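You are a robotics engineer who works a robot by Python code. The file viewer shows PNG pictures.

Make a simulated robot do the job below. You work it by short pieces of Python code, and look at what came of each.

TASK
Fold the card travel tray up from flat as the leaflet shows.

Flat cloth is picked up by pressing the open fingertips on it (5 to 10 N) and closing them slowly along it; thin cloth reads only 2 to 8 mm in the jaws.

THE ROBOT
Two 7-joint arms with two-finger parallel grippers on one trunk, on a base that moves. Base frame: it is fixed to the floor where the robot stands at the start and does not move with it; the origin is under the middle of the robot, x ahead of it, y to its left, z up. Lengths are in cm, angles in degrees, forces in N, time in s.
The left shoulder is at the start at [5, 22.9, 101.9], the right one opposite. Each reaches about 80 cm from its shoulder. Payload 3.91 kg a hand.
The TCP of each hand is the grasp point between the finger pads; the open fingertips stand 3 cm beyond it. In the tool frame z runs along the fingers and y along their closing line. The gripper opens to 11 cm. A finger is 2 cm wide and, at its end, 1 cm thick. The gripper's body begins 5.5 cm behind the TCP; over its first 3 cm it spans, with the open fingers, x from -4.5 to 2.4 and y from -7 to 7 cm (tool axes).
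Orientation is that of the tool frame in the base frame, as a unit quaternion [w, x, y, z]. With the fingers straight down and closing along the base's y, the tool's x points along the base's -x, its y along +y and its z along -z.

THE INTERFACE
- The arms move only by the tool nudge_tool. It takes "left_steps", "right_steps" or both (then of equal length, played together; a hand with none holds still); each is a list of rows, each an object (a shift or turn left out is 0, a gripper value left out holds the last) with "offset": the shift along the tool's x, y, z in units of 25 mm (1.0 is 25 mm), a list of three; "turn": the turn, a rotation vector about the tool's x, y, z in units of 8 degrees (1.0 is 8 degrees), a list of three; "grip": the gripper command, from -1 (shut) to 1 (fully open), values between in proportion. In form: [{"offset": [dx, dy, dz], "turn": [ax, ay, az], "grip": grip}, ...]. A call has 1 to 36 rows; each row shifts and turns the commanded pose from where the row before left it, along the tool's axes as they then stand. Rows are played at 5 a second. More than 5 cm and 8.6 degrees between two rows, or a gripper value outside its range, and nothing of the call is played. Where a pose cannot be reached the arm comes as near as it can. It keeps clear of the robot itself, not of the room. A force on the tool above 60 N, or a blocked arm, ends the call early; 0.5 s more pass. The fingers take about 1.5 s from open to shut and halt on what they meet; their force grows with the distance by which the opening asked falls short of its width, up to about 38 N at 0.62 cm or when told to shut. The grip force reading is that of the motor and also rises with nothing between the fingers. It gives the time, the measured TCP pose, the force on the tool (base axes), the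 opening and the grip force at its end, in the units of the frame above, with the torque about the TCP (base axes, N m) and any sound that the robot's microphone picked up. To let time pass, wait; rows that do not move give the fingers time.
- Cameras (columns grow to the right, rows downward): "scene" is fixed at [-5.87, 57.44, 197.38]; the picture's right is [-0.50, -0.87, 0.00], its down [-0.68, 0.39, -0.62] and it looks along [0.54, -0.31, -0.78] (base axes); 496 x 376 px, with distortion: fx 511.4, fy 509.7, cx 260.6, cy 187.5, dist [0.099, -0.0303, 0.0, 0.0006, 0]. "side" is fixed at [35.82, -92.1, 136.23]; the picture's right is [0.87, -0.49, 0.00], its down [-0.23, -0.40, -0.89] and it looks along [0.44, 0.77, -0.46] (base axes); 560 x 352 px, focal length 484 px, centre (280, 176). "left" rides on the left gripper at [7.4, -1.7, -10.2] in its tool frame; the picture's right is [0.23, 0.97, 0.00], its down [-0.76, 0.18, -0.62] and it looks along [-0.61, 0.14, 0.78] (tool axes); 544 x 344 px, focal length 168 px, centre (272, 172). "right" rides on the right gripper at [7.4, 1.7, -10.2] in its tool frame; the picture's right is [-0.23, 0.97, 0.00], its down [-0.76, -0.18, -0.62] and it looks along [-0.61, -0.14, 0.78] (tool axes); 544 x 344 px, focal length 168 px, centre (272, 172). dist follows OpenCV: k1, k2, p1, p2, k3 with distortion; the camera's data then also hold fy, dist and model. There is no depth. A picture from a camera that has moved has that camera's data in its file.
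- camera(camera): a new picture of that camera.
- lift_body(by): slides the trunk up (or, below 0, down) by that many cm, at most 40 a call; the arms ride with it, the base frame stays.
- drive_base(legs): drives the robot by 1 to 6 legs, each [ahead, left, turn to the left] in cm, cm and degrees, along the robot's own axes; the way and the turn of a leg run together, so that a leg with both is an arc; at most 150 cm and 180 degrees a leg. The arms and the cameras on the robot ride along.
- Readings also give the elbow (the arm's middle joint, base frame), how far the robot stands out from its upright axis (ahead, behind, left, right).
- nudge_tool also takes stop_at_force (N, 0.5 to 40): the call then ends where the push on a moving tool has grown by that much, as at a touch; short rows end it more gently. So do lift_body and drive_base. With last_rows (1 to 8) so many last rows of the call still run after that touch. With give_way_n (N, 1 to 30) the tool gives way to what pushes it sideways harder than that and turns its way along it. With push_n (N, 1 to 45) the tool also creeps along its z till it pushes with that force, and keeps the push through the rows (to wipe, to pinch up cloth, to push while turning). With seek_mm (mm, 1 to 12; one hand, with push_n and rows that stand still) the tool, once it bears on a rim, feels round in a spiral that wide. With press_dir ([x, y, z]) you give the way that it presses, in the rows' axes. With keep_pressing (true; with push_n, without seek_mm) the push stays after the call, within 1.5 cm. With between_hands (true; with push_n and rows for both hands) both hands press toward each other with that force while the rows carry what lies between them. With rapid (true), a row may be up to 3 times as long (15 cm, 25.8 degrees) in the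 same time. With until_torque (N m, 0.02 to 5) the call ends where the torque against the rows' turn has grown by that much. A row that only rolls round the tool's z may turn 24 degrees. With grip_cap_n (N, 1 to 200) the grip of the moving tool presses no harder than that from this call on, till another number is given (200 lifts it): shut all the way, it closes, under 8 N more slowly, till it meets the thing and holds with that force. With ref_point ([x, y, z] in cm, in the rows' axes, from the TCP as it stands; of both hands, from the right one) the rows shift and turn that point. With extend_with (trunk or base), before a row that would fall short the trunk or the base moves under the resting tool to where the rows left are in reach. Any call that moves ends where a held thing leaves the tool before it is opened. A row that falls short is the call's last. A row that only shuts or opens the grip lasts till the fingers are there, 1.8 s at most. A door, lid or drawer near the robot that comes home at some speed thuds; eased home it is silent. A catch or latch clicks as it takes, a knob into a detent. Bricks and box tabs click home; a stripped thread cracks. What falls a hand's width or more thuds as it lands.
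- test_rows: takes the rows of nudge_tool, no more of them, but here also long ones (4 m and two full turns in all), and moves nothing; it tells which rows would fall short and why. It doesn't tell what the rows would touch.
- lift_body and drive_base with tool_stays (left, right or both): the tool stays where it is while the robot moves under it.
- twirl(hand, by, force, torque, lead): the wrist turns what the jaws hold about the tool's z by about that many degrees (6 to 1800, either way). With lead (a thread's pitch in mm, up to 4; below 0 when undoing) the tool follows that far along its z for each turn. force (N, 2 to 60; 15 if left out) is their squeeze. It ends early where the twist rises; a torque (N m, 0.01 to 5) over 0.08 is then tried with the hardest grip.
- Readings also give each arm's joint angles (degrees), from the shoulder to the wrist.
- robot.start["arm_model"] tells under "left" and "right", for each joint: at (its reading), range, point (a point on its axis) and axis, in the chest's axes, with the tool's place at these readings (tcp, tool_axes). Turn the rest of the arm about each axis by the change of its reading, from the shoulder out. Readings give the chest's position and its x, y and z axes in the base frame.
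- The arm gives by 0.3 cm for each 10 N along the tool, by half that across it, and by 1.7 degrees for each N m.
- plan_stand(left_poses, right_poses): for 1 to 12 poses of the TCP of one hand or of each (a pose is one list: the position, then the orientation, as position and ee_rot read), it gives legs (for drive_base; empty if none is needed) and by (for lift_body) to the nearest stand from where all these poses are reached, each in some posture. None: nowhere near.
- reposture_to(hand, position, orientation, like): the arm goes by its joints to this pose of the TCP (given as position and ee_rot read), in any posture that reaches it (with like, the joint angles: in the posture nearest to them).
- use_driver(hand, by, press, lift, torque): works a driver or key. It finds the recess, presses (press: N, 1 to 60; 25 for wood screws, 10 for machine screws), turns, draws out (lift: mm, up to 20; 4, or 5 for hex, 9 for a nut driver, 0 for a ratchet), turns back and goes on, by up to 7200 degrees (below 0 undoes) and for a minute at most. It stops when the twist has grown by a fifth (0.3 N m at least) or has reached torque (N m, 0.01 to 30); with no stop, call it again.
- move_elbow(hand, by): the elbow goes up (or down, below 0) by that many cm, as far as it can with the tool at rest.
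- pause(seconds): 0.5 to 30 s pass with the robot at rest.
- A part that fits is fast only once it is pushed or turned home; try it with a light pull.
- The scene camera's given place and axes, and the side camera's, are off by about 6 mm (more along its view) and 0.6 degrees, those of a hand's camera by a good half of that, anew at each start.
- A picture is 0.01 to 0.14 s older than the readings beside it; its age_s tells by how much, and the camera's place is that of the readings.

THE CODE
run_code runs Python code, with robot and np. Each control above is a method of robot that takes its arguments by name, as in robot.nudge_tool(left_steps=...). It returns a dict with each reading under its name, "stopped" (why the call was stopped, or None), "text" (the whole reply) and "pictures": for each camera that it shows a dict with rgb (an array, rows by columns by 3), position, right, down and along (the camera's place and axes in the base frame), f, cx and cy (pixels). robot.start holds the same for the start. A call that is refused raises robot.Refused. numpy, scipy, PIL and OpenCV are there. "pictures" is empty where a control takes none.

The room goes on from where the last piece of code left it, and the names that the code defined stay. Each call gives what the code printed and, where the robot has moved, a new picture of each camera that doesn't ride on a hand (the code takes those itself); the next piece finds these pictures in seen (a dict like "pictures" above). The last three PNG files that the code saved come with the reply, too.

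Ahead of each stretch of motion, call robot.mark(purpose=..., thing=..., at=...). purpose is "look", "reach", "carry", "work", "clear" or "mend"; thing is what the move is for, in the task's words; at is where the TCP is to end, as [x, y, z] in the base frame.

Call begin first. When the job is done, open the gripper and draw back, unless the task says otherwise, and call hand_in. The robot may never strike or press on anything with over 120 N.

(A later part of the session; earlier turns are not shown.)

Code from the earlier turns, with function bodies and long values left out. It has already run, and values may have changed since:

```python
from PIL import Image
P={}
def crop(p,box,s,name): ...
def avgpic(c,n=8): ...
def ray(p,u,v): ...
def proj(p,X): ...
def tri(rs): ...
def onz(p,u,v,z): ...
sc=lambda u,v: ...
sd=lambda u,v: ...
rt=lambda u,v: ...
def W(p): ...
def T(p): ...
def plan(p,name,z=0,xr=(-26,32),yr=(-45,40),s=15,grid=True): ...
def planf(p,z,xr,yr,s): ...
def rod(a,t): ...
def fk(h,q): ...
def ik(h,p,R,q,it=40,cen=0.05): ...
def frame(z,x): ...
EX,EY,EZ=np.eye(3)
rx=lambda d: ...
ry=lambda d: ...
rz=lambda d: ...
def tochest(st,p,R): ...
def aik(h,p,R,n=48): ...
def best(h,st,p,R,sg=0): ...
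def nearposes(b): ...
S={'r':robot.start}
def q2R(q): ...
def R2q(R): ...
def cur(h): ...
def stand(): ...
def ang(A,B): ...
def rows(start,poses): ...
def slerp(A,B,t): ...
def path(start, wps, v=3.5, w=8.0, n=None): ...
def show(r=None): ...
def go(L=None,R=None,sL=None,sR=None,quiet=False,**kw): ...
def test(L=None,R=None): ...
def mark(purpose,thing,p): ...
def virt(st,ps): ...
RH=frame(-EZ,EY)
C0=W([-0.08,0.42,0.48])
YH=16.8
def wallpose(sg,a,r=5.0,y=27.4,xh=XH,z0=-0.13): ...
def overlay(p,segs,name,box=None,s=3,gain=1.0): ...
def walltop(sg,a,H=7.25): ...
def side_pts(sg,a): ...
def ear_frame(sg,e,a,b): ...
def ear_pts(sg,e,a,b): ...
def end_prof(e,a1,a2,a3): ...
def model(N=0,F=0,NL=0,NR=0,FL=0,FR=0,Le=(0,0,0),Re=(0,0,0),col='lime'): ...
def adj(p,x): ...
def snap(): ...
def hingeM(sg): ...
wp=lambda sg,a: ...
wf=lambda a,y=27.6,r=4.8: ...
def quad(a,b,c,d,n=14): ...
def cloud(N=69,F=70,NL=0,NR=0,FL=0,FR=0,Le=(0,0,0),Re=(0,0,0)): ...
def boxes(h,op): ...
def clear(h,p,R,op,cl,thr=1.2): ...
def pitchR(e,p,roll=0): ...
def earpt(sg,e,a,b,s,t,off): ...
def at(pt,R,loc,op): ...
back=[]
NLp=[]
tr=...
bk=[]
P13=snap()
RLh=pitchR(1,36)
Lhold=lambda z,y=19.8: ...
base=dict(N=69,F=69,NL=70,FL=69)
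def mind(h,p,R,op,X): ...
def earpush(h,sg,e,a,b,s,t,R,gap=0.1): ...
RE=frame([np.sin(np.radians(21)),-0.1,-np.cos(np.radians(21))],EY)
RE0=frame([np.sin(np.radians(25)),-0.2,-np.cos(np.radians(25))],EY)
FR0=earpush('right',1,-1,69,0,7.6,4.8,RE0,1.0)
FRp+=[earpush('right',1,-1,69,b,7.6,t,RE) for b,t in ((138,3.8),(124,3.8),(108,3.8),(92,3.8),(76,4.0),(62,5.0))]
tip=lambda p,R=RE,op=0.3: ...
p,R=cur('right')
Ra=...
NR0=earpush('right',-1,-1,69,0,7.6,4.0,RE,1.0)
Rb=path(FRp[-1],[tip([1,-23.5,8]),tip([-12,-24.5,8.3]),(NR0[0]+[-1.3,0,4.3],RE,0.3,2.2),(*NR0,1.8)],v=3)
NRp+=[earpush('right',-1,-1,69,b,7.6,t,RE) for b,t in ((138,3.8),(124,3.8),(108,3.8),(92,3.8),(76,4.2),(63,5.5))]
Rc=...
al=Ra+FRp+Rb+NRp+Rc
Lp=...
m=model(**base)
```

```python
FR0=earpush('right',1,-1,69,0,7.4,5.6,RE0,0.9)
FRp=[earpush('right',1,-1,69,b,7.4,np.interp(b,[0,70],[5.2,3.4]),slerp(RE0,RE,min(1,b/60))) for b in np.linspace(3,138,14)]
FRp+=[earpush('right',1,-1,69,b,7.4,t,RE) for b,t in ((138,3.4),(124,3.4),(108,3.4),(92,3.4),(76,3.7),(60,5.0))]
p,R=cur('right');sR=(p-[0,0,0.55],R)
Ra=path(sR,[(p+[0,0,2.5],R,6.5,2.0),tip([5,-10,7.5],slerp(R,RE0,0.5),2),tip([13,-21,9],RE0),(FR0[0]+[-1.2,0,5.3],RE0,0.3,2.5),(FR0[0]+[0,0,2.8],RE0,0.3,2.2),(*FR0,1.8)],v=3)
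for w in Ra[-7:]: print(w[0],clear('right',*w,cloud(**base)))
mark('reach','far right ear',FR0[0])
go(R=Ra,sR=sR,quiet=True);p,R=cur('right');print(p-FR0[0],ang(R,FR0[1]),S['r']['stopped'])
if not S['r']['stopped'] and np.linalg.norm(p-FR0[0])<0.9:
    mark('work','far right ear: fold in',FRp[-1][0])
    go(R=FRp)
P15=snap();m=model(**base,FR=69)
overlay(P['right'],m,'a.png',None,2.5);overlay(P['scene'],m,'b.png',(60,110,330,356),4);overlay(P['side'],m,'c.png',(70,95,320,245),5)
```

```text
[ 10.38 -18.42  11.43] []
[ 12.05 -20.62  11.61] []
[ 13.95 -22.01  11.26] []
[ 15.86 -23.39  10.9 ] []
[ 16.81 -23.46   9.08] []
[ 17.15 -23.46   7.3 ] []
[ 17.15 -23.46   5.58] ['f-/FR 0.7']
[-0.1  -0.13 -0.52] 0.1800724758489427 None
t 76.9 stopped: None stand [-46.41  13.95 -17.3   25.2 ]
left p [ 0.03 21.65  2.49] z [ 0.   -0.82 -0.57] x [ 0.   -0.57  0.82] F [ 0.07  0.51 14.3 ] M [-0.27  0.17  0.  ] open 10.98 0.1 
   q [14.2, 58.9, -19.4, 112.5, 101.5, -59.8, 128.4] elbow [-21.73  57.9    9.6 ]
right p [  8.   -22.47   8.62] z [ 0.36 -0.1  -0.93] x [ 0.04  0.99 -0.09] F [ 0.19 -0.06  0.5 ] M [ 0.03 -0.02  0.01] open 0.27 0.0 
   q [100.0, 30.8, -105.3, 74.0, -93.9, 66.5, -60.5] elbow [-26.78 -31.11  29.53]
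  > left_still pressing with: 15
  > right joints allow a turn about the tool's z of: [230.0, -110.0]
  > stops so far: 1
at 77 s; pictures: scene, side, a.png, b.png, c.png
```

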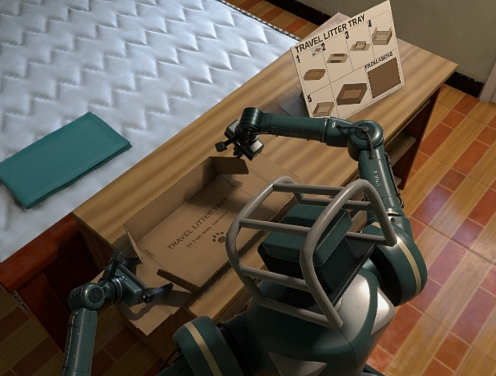

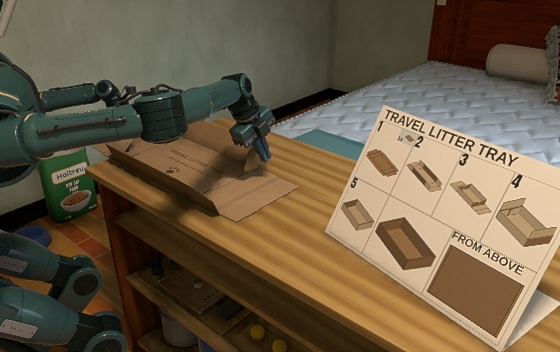

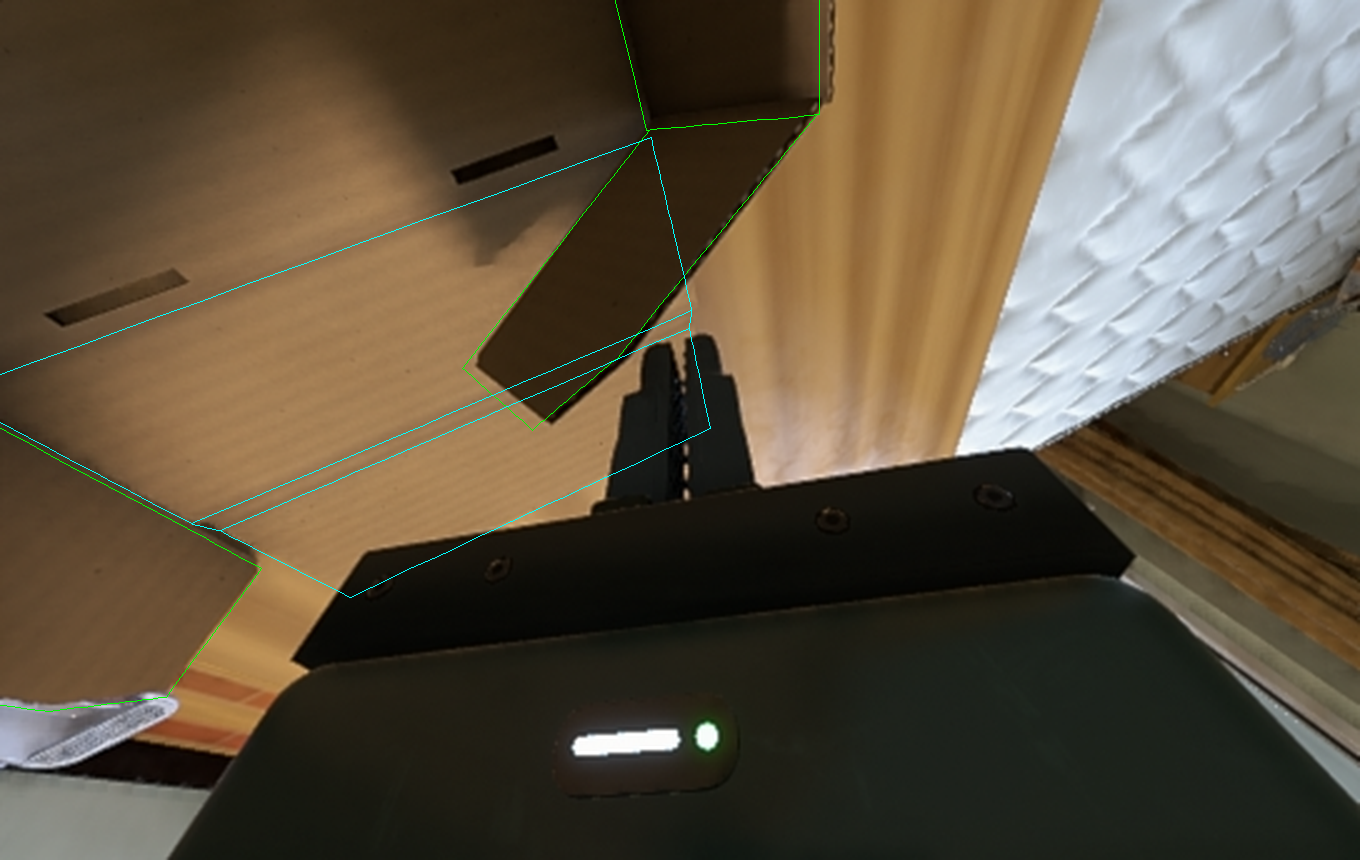

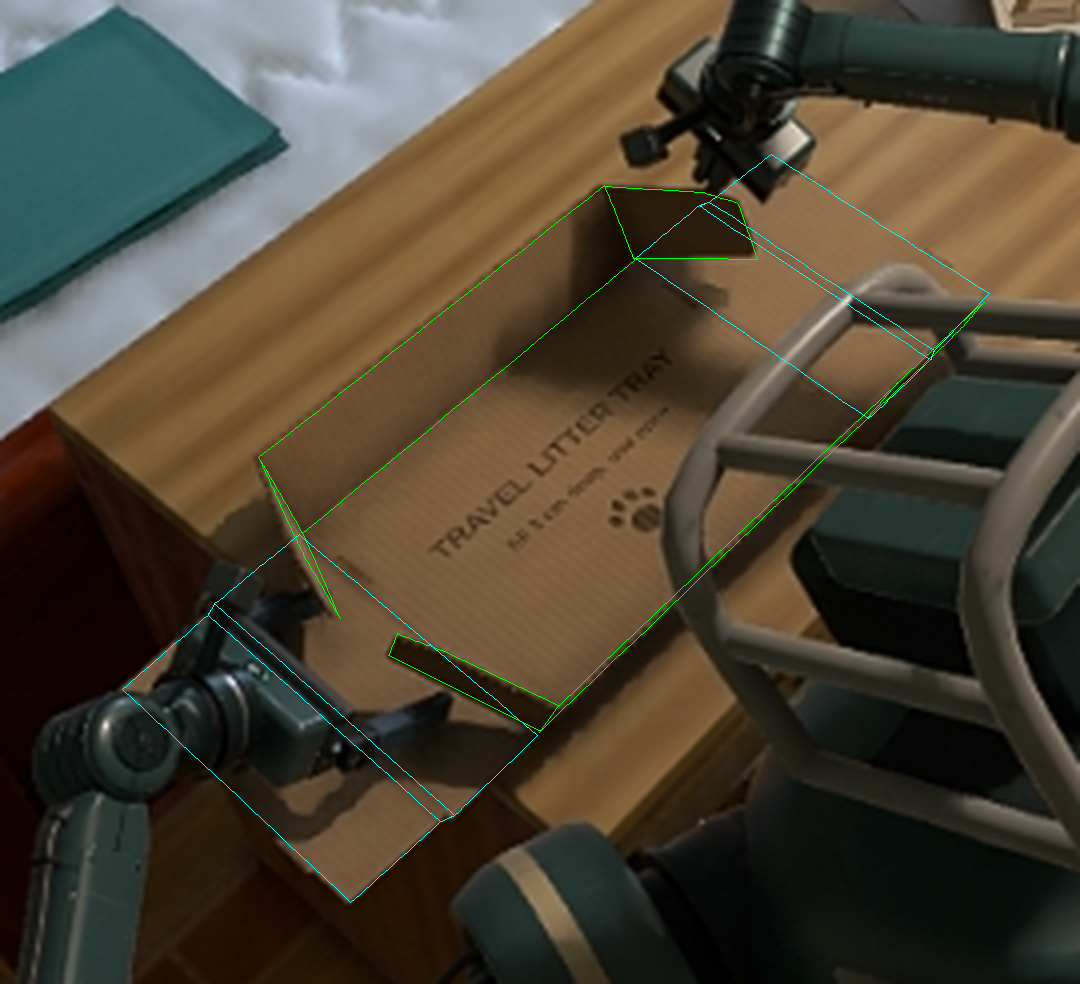

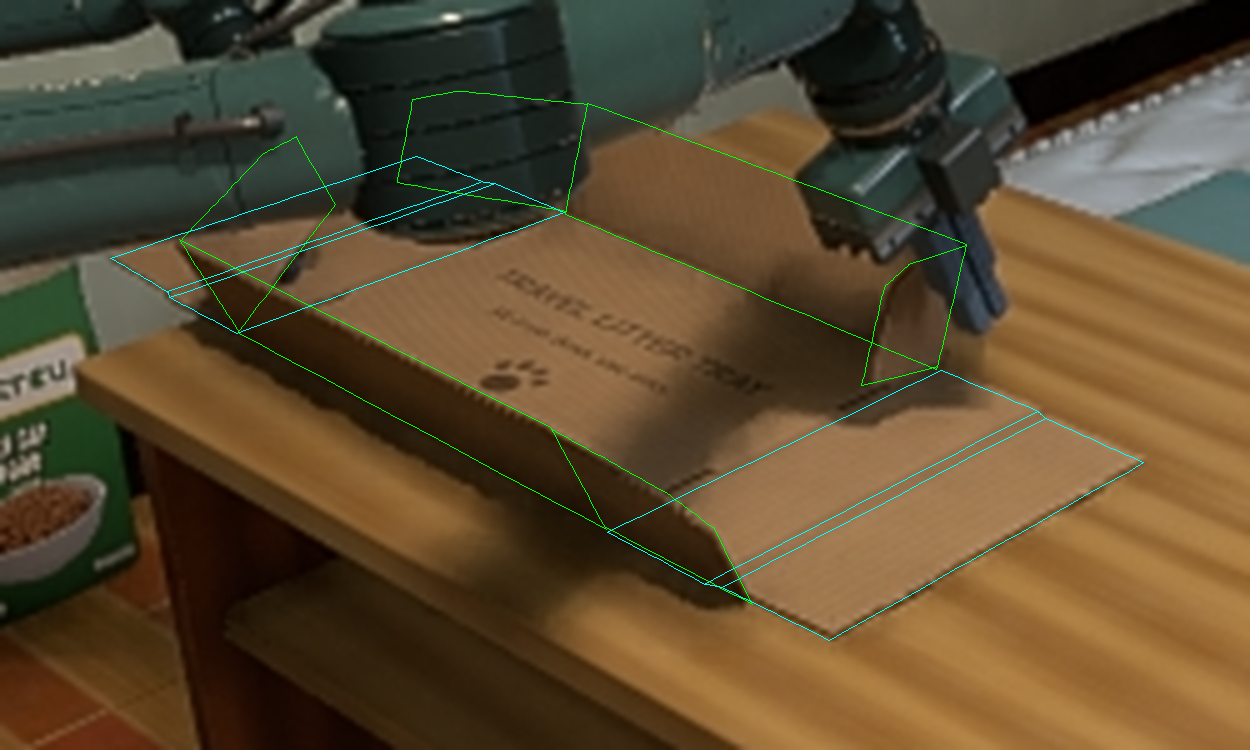

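```python
Rb=path(cur('right'),[tip([2,-24,7.8]),tip([-12,-24.5,8.5]),(NR0[0]+[-1.3,0,4.5],RE,0.3,2.2),(*NR0,1.8)],v=3)
NRp=[earpush('right',-1,-1,69,b,7.5,3.6,RE) for b in np.linspace(3,138,14)]
NRp+=[earpush('right',-1,-1,69,b,7.5,t,RE) for b,t in ((138,3.6),(124,3.6),(108,3.6),(92,3.6),(76,4.0),(59,5.5))]
Rc=path(NRp[-1],[tip([-7.5,-22,10.8]),tip([-3,-16.5,11.2],slerp(RE,RH,0.5),3),tip([0,-9,7],RH,9),(*tip([0,-7.5,2],RH,11),2),(*tip([0,-7.5,0.4],RH,11),0.8)],v=2.5)
for w in Rc: print('c',w[0],clear('right',*w,cloud(**base,FR=69,NR=69)))
mark('reach','near right ear',NR0[0])
go(R=Rb,quiet=True);p,R=cur('right');print(p-NR0[0],ang(R,NR0[1]),S['r']['stopped'])
if not S['r']['stopped'] and np.linalg.norm(p-NR0[0])<0.9:
    mark('work','near right ear: fold in',NRp[-1][0])
    go(R=NRp,quiet=True)
    P16=snap()
    if not S['r']['stopped']:
        mark('reach','card travel tray: floor',Rc[-1][0])
        go(R=Rc)
base.update(FR=68,NR=69)
P17=snap();m=model(**base)
overlay(P16['right'],m,'a.png',None,2.5);overlay(P['scene'],m,'b.png',(60,110,330,356),4);overlay(P['side'],m,'c.png',(70,95,320,245),5)
```

```text
c [ -8.87 -21.63  11.79] []
c [ -8.12 -21.22  13.64] []
c [ -6.42 -19.41  13.83] []
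c [ -4.72 -17.6   14.02] []
c [ -3.25 -15.73  13.8 ] []
c [ -2.28 -13.73  12.67] []
c [ -1.32 -11.74  11.54] []
c [-0.36 -9.74 10.42] []
c [ 0.   -8.64  8.8 ] []
c [ 0.   -8.07  6.89] []
c [ 0.   -7.5   4.99] []
c [ 0.  -7.5  4.2] ['f+/floor 1.2', 'f-/floor 1.2']
c [ 0.  -7.5  3.4] ['f+/floor 0.4', 'f-/floor 0.4']
[-0.02  0.07 -0.  ] 0.2542698072888432 None
t 87.5 stopped: None stand [-46.42  13.94 -17.3   25.39]
left p [ 0.03 21.65  2.49] z [ 0.   -0.82 -0.57] x [ 0.   -0.57  0.82] F [ 0.85  0.03 15.9 ] M [-0.27  0.17 -0.05] open 10.98 0.1 
   q [14.1, 58.8, -19.5, 112.4, 101.4, -59.7, 128.2] elbow [-21.72  57.75   9.74]
right p [ 0.19 -7.56  3.32] z [-0.   -0.01 -1.  ] x [ 0.01  1.   -0.01] F [0.23 1.3  0.4 ] M [-0.01  0.01  0.01] open 11.01 0.1 
   q [97.6, 18.7, -107.3, 81.1, -80.5, 77.0, -46.4] elbow [-22.64 -25.8   28.81]
  > left_still pressing with: 15
  > right joints allow a turn about the tool's z of: [230.0, -120.0]
  > stops so far: 1
at 87 s; pictures: scene, side, a.png, b.png, c.png
```

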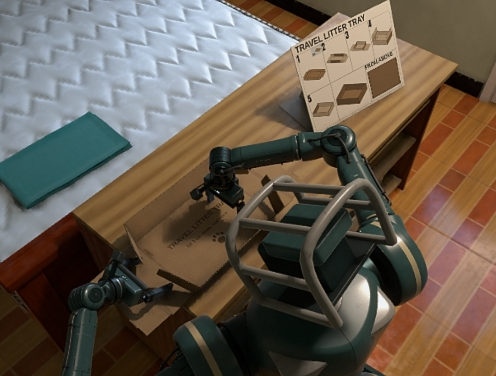

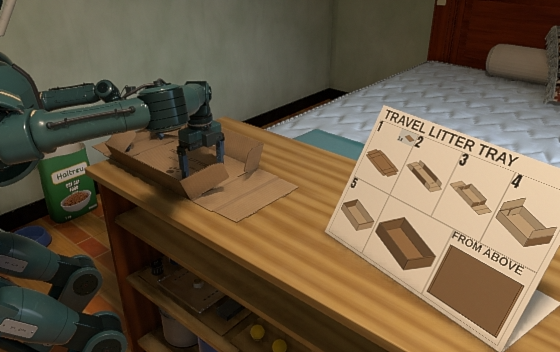

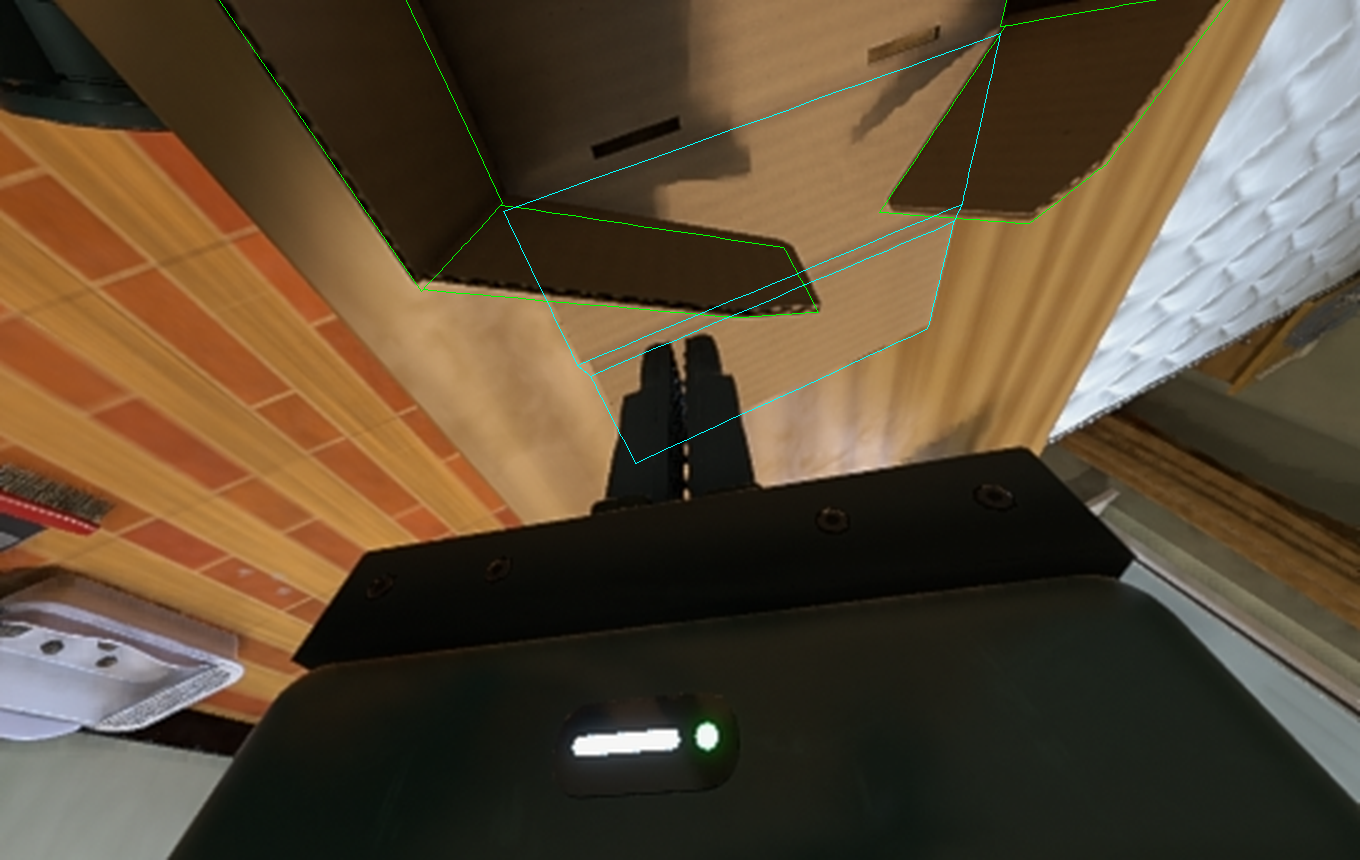

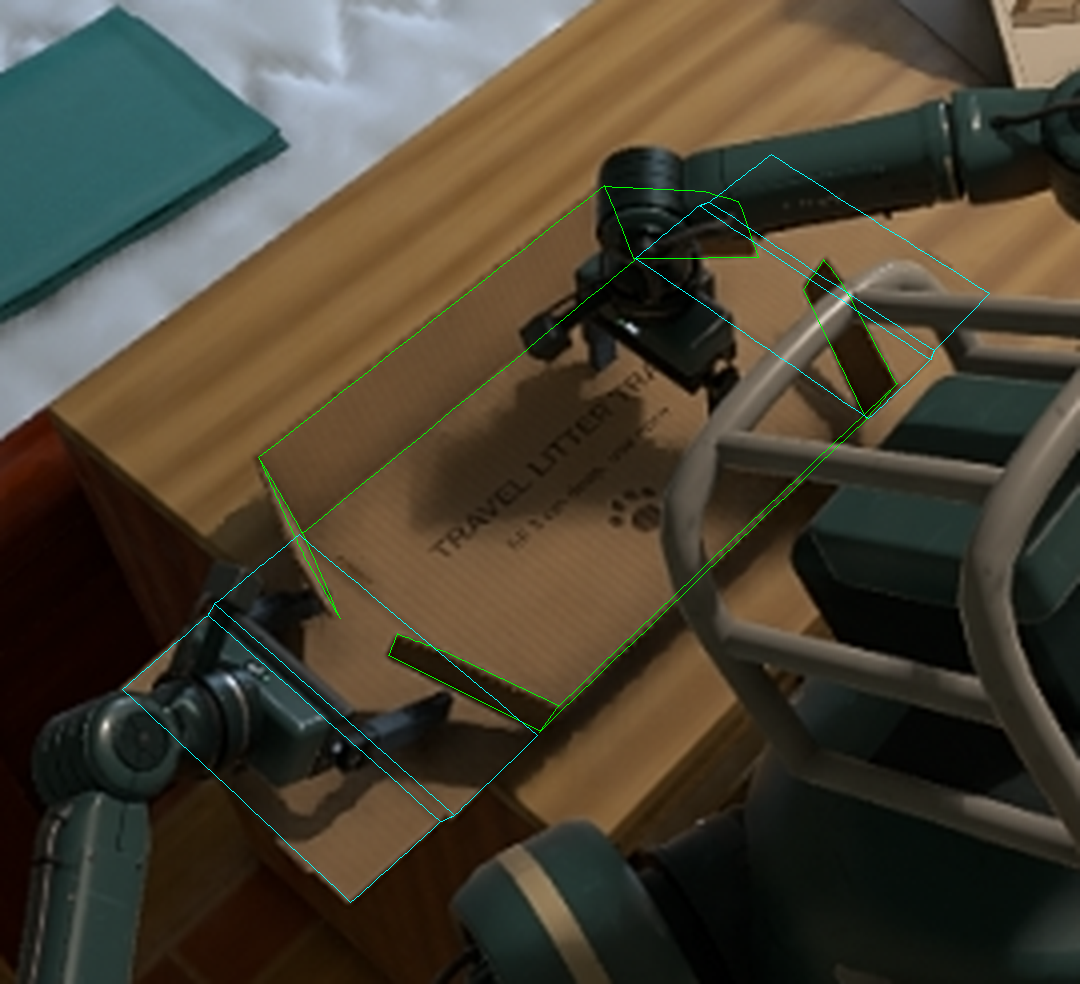

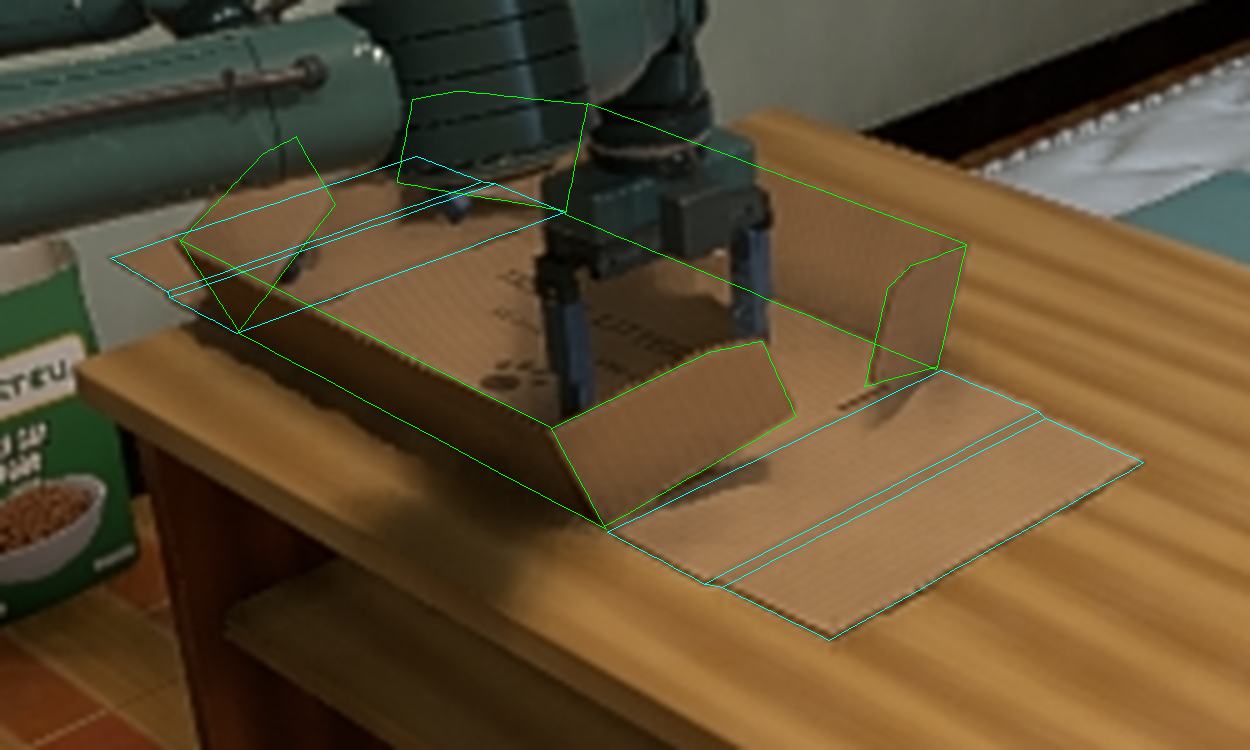

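```python
mark('work','card travel tray: hold the floor down',[0,-7.5,3])
go(R=[cur('right')]*6,push_n=22,keep_pressing=True)
def enh(im,lo,hi):
    a=np.asarray(im).astype(float);return Image.fromarray(np.clip((a-lo)/(hi-lo)*255,0,255).astype(np.uint8))
enh(plan(P15['right'],None,xr=(-14,14),yr=(-35,-12),s=40),20,200).save('a.png')
enh(plan(P13['left'],None,xr=(-14,14),yr=(12,35),s=40),20,200).save('b.png')
```

```text
t 88.8 stopped: None stand [-46.42  13.94 -17.3   25.49]
left p [-0.04 21.67  2.49] z [ 0.   -0.82 -0.57] x [-0.   -0.57  0.82] F [ 0.48  0.16 14.6 ] M [-0.25  0.22  0.03] open 10.98 0.1 
   q [14.1, 58.7, -19.6, 112.3, 101.4, -59.7, 128.1] elbow [-21.56  57.77   9.64]
right p [ 0.19 -7.55  2.93] z [-0.   -0.01 -1.  ] x [ 0.01  1.   -0.01] F [-2.74 -3.4  22.5 ] M [-0.02  0.27  0.02] open 10.95 0.0 
   q [97.0, 18.7, -107.3, 80.7, -81.0, 76.7, -46.7] elbow [-22.52 -26.01  28.61]
  > left_mean force: [0.39, -0.05, 14.86]
  > left_still pressing with: 15
  > right_mean force: [-1.0, -2.11, 15.75]
  > right_still pressing with: 22
  > right joints allow a turn about the tool's z of: [220.0, -120.0]
  > stops so far: 1
at 89 s; pictures: scene, side, a.png, b.png
```

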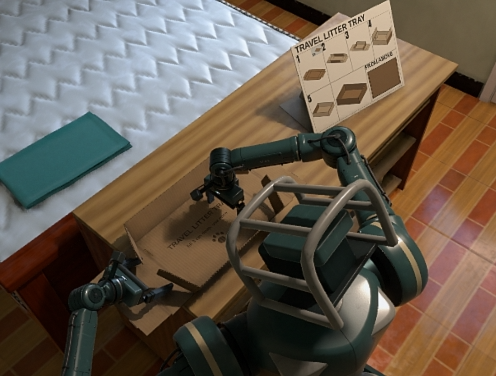

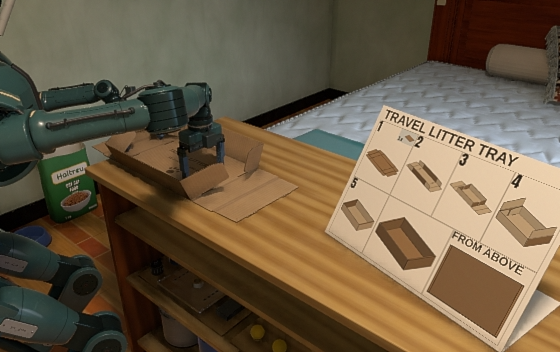

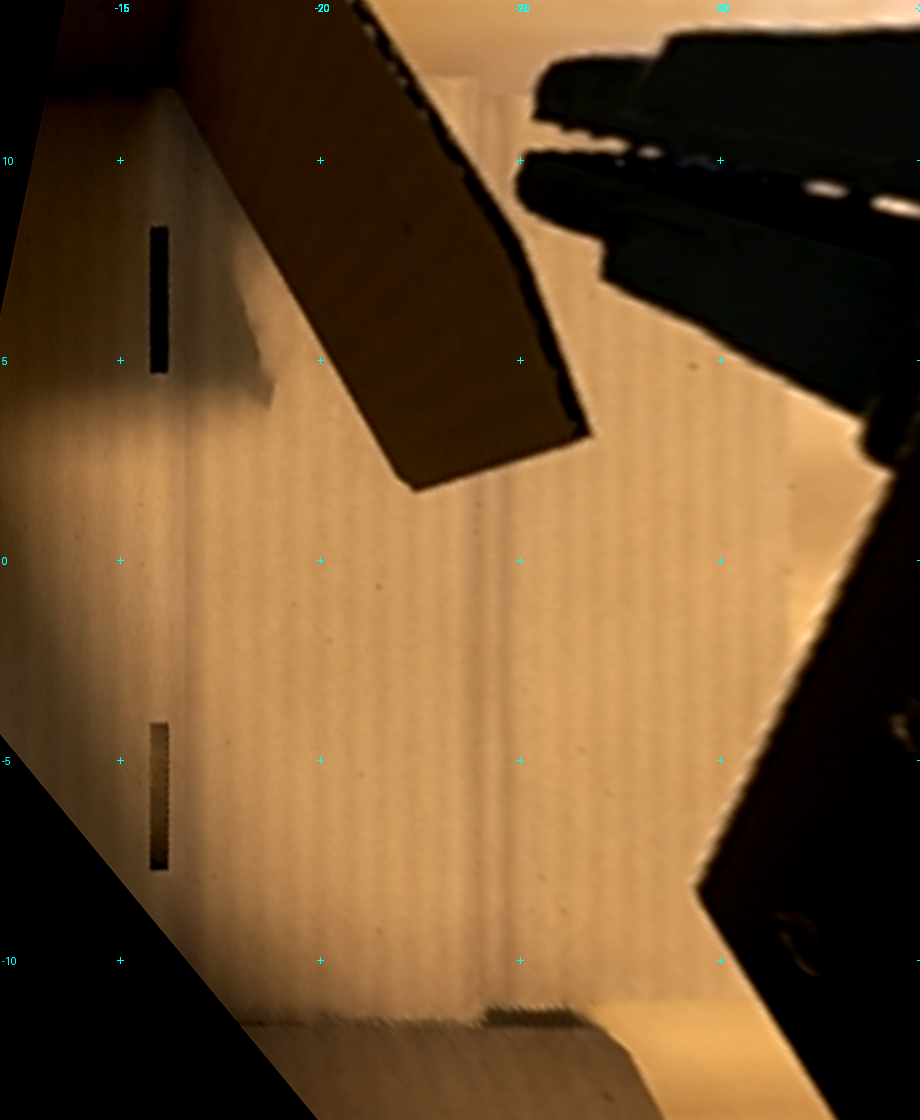

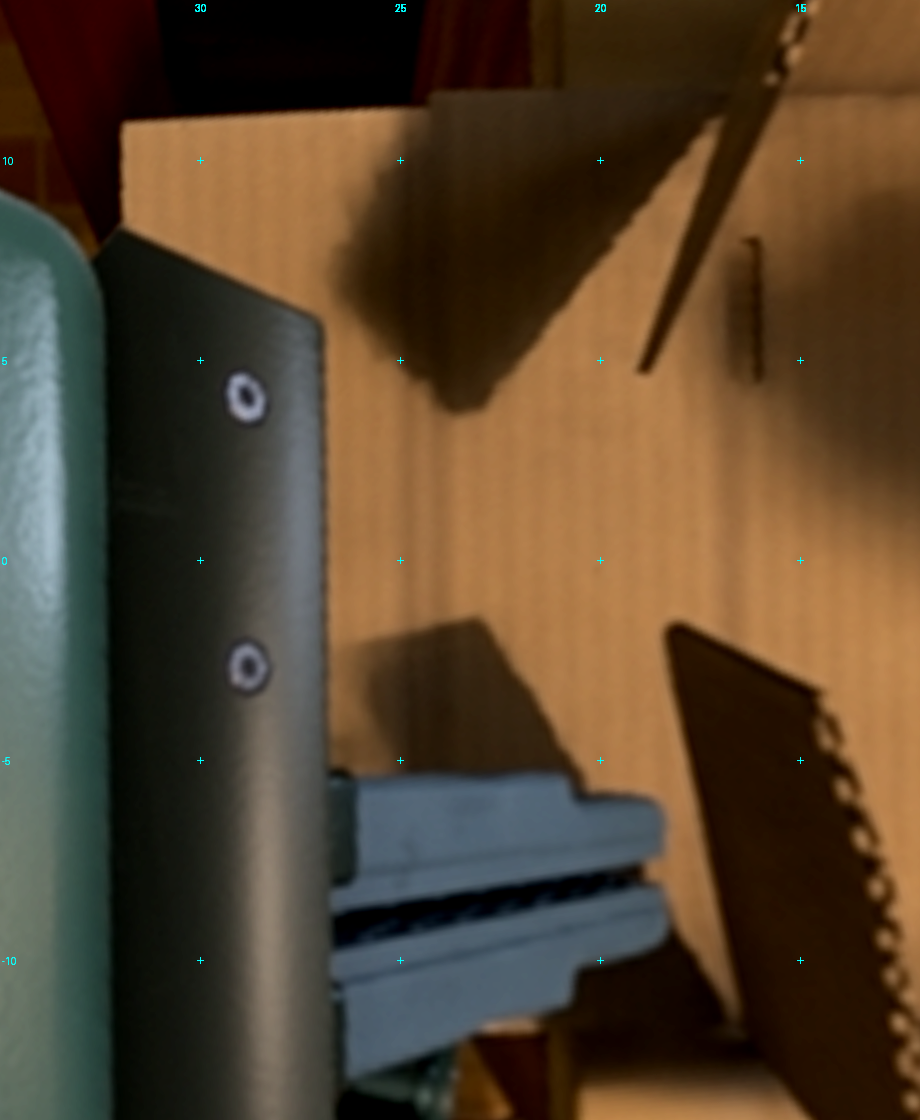

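```python
HO=7.22;SW=0.75;HI=7.1
def flapR(e,p,cam=-1):
    pr=np.radians(p);return frame([0,-e*np.cos(pr),-np.sin(pr)],cam*EX)
def upsign(R,e): return np.sign(R[:,1]@(EZ-e*EY))
def raisepose(e,al,r,p,op,cam=-1,x=0,yh=YH):
    a=np.radians(al);d=np.array([0,e*np.cos(a),np.sin(a)]);n=np.array([0,e*np.sin(a),-np.cos(a)])
    R=flapR(e,p,cam);return at(np.array([x,e*yh,-0.13])+r*d+0.72*n,R,[0,upsign(R,e)*(op/2+0.5),2.5],op)
def vpose(e,g,rho,zD=2.9,gap=0.1,cam=-1,x=0,yh=YH):
    a2=min(90,(g-90)*0.65);H1=np.array([x,e*yh,HO-0.13])
    dd=lambda t:np.array([0,e*np.cos(np.radians(t)),np.sin(np.radians(t))])
    U=H1+SW*dd(90+a2)+rho*dd(g)+0.14*dd(g-90);D=np.array([x,e*(yh+0.14+gap),zD])
    v=U-D;op=np.linalg.norm(v);p=np.degrees(np.arctan2(-e*v[1],v[2]))
    return at((U+D)/2,flapR(e,p,cam),[0,0,3],op)
p,R=cur('left');R00=flapR(1,0);r0=raisepose(1,-2,12.3,0,0.3)
La=path((p,R),[(p+[0,0.6,1.0],R,11,1.5),(p+[0,6,3.2],slerp(R,R00,0.08),7),(np.array([0,34,4.2]),slerp(R,R00,0.35),2),(np.array([0,37,1.5]),slerp(R,R00,0.6),0.3),(np.array([0,36.6,-2.0]),slerp(R,R00,0.82),0.3),(r0[0]+[0,1.2,-0.5],R00,0.3),(*r0,1.5)],v=2.6,w=7.5)
for w in La: print('a',w[0],round(w[2],1),clear('left',*w,cloud(**base)))
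als=np.linspace(-2,88,15)[1:]
Lr=[raisepose(1,a,12.3,0,np.interp(a,[35,85],[0.3,8.6])) for a in als]
for w,a in zip(Lr,als): print('r',w[0],round(w[2],1),clear('left',*w,cloud(**base,Le=(a,0,0))))
gs=np.arange(100,271,10)
Lv=[vpose(1,g,4.2) for g in gs]
for w,g in zip(Lv,gs): print('v',g,w[0],round(w[2],1),np.degrees(np.arcsin(-w[1][2,2])).round())
test(L=La+Lr);test(L=La[::2]+Lr[::2]+Lv[1::2]);
for w in (r0,Lr[-1],Lv[8],Lv[-1]): print(best('left',stand(),w[0],w[1],-1))
```

```text
a [-0.04 22.74  3.68] 10.7 ['f+/NL 0.5', 'f+/floor 1.1', 'f-/FL 0.3']
a [-0.04 25.08  4.63] 8.9 []
a [-0.04 27.42  5.59] 7.2 []
a [-0.03 29.28  5.31] 5.7 []
a [-0.02 31.07  4.89] 4.3 []
a [-0.01 32.87  4.47] 2.9 []
a [ 0.   34.34  3.89] 1.8 ['f+/Lin 1.0']
a [ 0.   35.26  3.06] 1.3 []
a [ 0.   36.18  2.24] 0.8 []
a [ 0.   36.98  1.37] 0.3 []
a [ 0.   36.85  0.15] 0.3 []
a [ 0.   36.71 -1.07] 0.3 []
a [ 0.   36.21 -2.04] 0.3 []
a [ 0.   34.58 -2.23] 0.3 ['f-/Lin 0.8']
a [ 0.   32.94 -2.41] 0.3 ['f-/Lin 0.9']
a [ 0.   31.57 -1.93] 0.3 ['f-/Lin 0.0']
r [ 0.   31.62 -0.55] 0.3 ['f-/Lin -0.2']
r [ 0.   31.52  0.83] 0.3 ['f-/Lin 0.0']
r [ 0.   31.26  2.19] 0.3 ['f-/Lin -0.0']
r [ 0.   30.85  3.51] 0.3 ['f-/Lin -0.1']
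r [ 0.   30.3   4.77] 0.3 ['f+/Lin 1.0', 'f-/Lin -0.1']
r [ 0.   29.61  5.84] 0.6 ['f-/Lin -0.0']
r [ 0.   28.79  6.42] 1.6 ['f-/Lin 0.0']
r [ 0.   27.85  6.9 ] 2.7 ['f-/Lin -0.0']
r [ 0.   26.8   7.26] 3.8 ['f-/Lin -0.1']
r [ 0.   25.66  7.51] 4.8 ['f-/Lin -0.1']
r [ 0.   24.44  7.62] 5.9 ['f-/Lin -0.0']
r [ 0.   23.15  7.59] 7.0 ['f-/Lin 0.0']
r [ 0.   21.82  7.42] 8.0 ['f-/Lin 0.1']
r [ 0.   20.45  7.34] 8.6 ['f+/Lout 0.4', 'f-/Lin 0.1']
v 100 [ 0.   19.57  7.75] 9.1 6.0
v 110 [ 0.   19.13  7.92] 9.1 11.0
v 120 [ 0.   18.69  8.03] 9.0 16.0
v 130 [ 0.   18.26  8.07] 8.8 21.0
v 140 [ 0.   17.84  8.04] 8.5 26.0
v 150 [ 0.   17.46  7.96] 8.2 31.0
v 160 [ 0.   17.11  7.83] 7.8 37.0
v 170 [ 0.   16.8   7.66] 7.4 42.0
v 180 [ 0.   16.54  7.46] 6.9 47.0
v 190 [ 0.   16.33  7.23] 6.4 52.0
v 200 [ 0.   16.17  7.  ] 5.8 58.0
v 210 [ 0.   16.05  6.76] 5.2 63.0
v 220 [ 0.   15.98  6.53] 4.6 69.0
v 230 [ 0.   15.95  6.32] 3.9 74.0
v 240 [ 0.   16.01  6.16] 3.3 79.0
v 250 [ 0.   16.1   6.03] 2.6 84.0
v 260 [ 0.   16.24  5.94] 1.9 88.0
v 270 [ 0.   16.45  5.89] 1.1 89.0
every row is in reach
every row is in reach
(np.float64(32.98216027413119), array([ -6.68,  39.09,   9.03,  86.39, 130.17, -82.02,  -3.76]))
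(np.float64(37.25573523859548), array([  2.51,  26.39,   9.17, 106.74, 111.31, -74.43,  22.4 ]))
(np.float64(27.26143204343019), array([ 30.77,  44.04, -21.07, 116.74,  81.86, -83.53,  61.57]))
(np.float64(34.419050903949355), array([ 101.49,   41.33, -105.38,  107.68,   95.87,  -80.58,   81.98]))
at 89 s; pictures: scene, side
```

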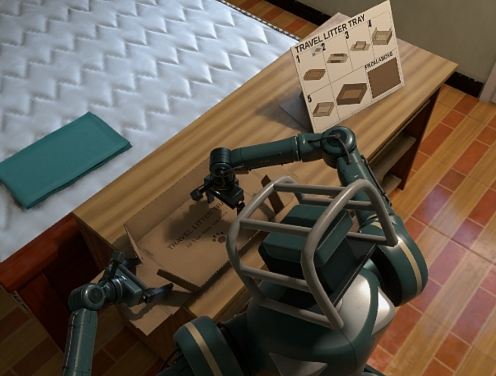

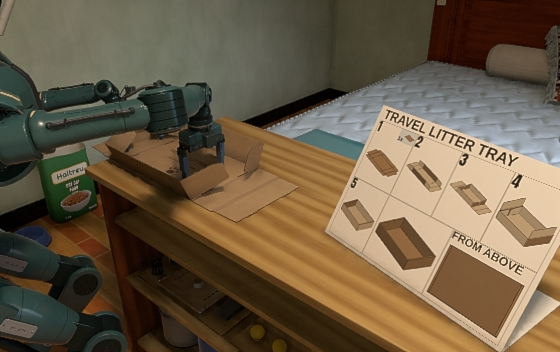

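```python
p,R=cur('left');sL=(p-[0,0,0.5],R)
La=[(p+[0,0.2,0.5],R,11)]+path((p+[0,0.2,0.5],R),[(p+[0,1.2,1.1],R,11),(p+[0,6,3.4],slerp(R,R00,0.08),6.5),(np.array([0,34,4.6]),slerp(R,R00,0.35),1.5),(np.array([0,37,1.8]),slerp(R,R00,0.6),0.3),(np.array([0,36.8,-2.0]),slerp(R,R00,0.82),0.3),(r0[0]+[0,1.4,-0.7],R00,0.3),(*r0,1.5)],v=2.8,w=8)
mark('reach','left end wall',r0[0])
go(L=La,sL=sL,quiet=True);p,R=cur('left');print(p-r0[0],ang(R,r0[1]),S['r']['stopped'])
if not S['r']['stopped'] and np.linalg.norm(p-r0[0])<1:
    mark('work','left end wall: fold up',Lr[-1][0])
    go(L=Lr)
P18=snap();m=model(**{**base,'NL':90,'FL':90},Le=(88,0,0))
overlay(P['left'],m,'a.png',None,2.5);overlay(P['scene'],m,'b.png',(60,130,330,376),4);overlay(P['side'],m,'c.png',(70,75,320,245),5)
```

```text
[-0.03  0.97  0.06] 0.8819095079215528 None
t 96.2 stopped: None stand [-46.42  13.94 -17.3   25.52]
left p [-0.11 19.56  7.02] z [-0.01 -1.    0.  ] x [-1.    0.01  0.  ] F [0.38 0.82 0.3 ] M [-0.04 -0.05  0.01] open 8.65 0.2 
   q [3.2, 29.4, 4.6, 106.2, 113.6, -70.2, 20.8] elbow [-27.12  48.4   -1.29]
right p [ 0.23 -7.8   3.06] z [-0.   -0.01 -1.  ] x [ 0.01  1.   -0.01] F [-0.49 -7.97 21.8 ] M [-0.05  0.23  0.09] open 11.0 0.1 
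   q [97.1, 18.7, -107.3, 80.4, -81.1, 76.9, -47.0] elbow [-22.52 -25.82  28.28]
  > right_still pressing with: 22
  > left joints allow a turn about the tool's z of: [200.0, -180.0]
  > stops so far: 1
at 96 s; pictures: scene, side, a.png, b.png, c.png
```

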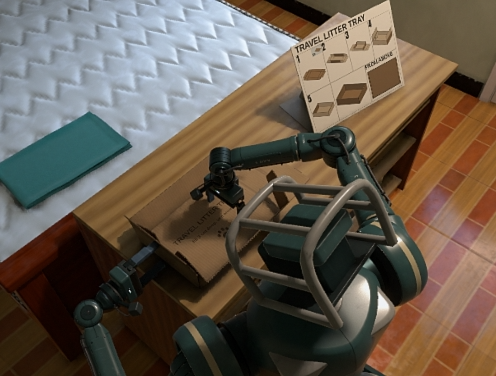

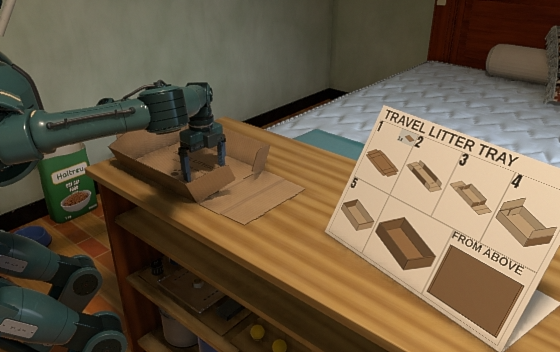

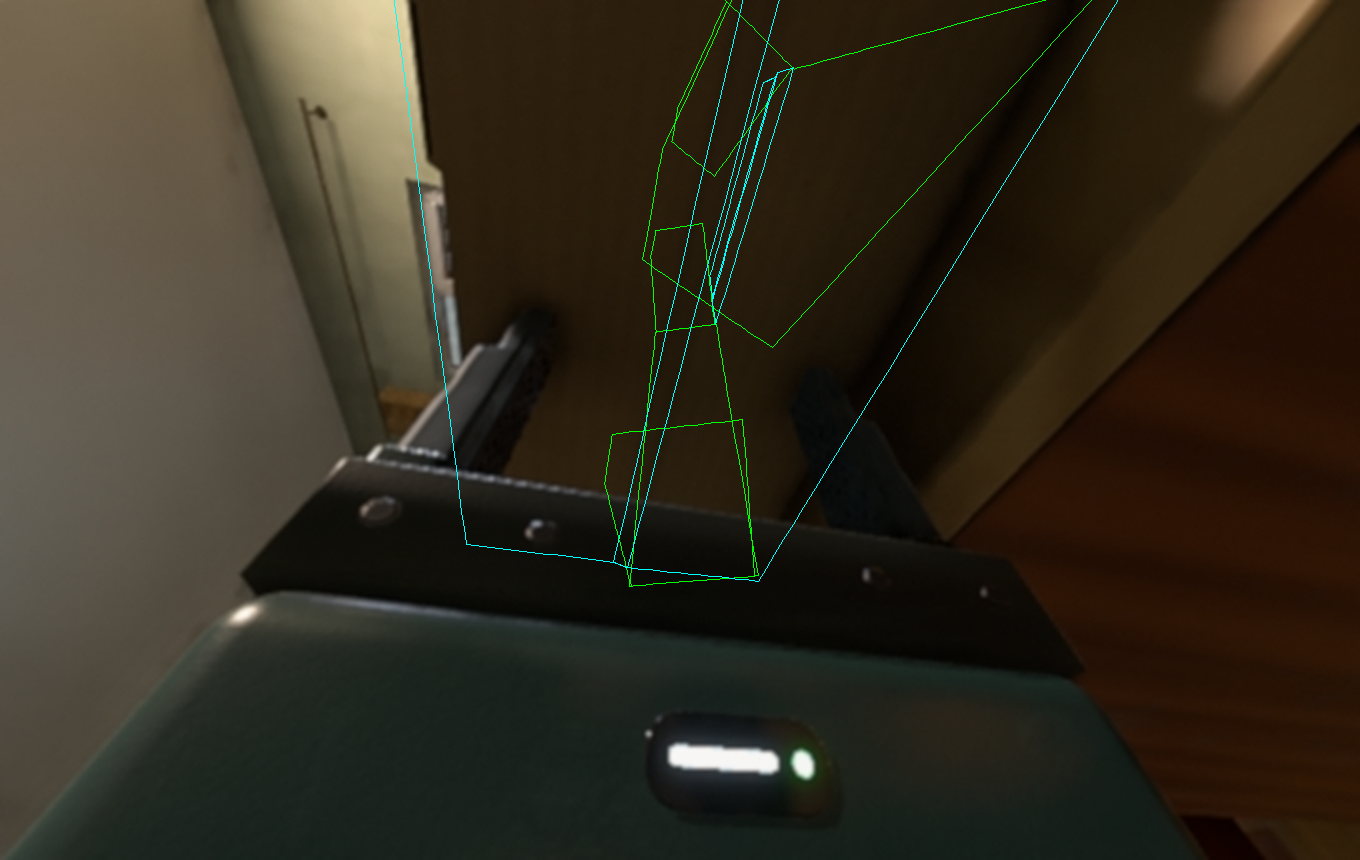

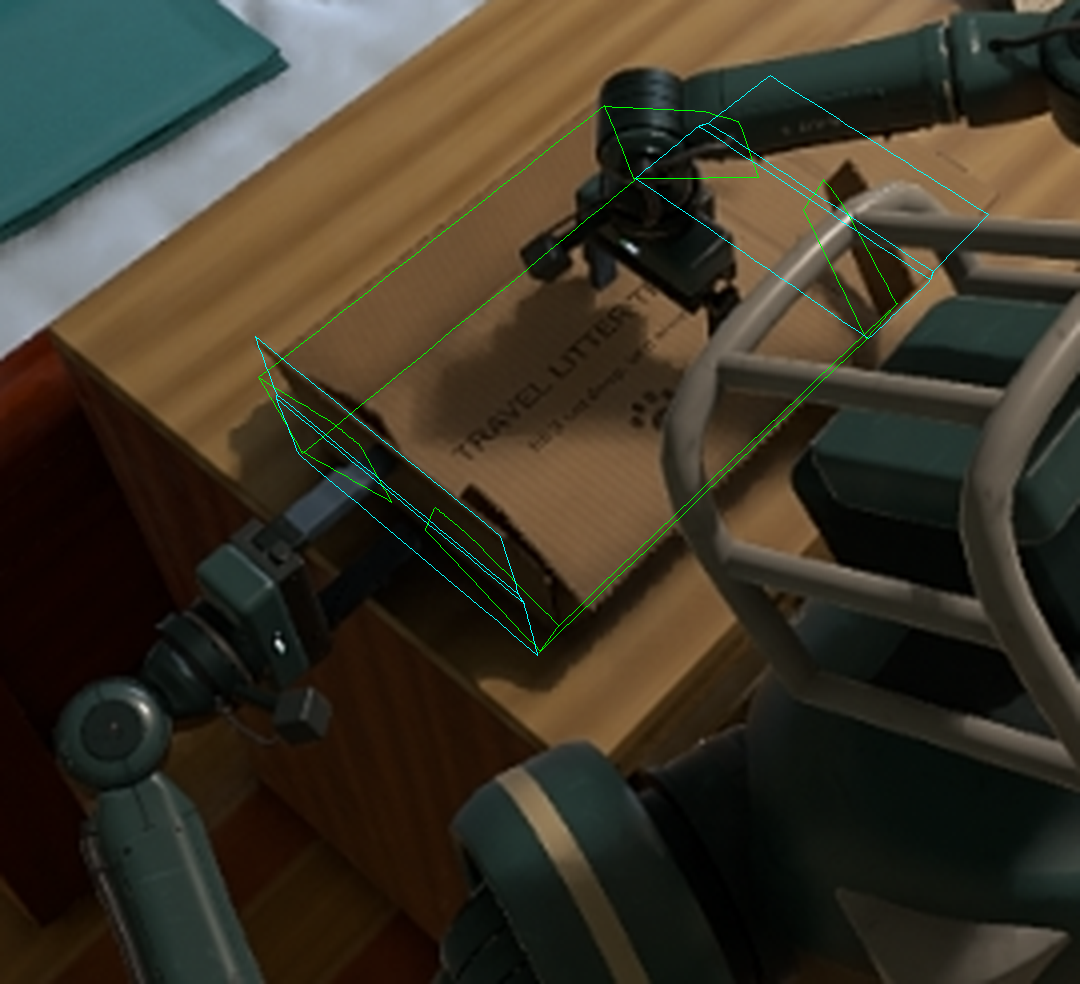

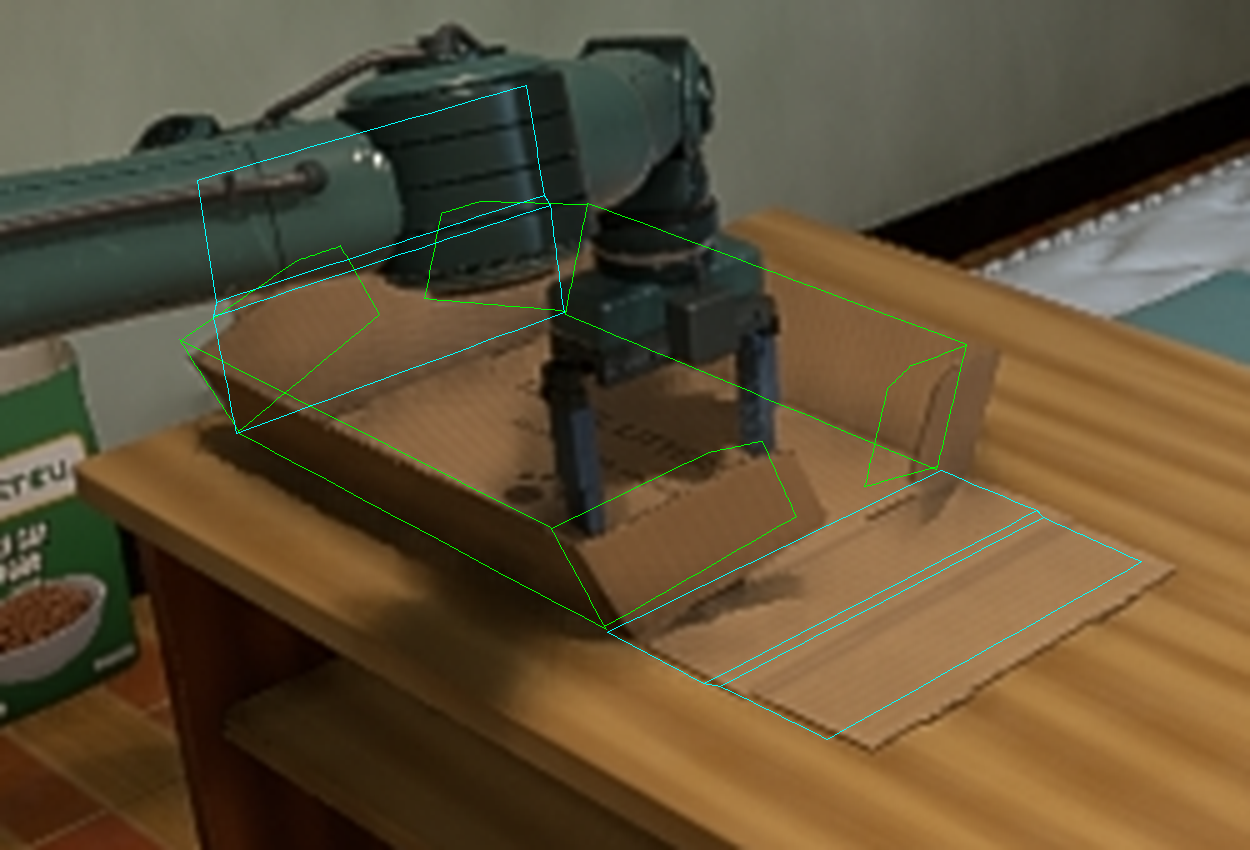

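```python
plan(P['right'],'a.png',xr=(-16,16),yr=(-25,5),s=30);plan(P['side'],'b.png',xr=(-20,20),yr=(-40,20),s=20);plan(P['scene'],'c.png',xr=(-20,20),yr=(-40,24),s=20)
```

```text
at 96 s; pictures: a.png, b.png, c.png
```

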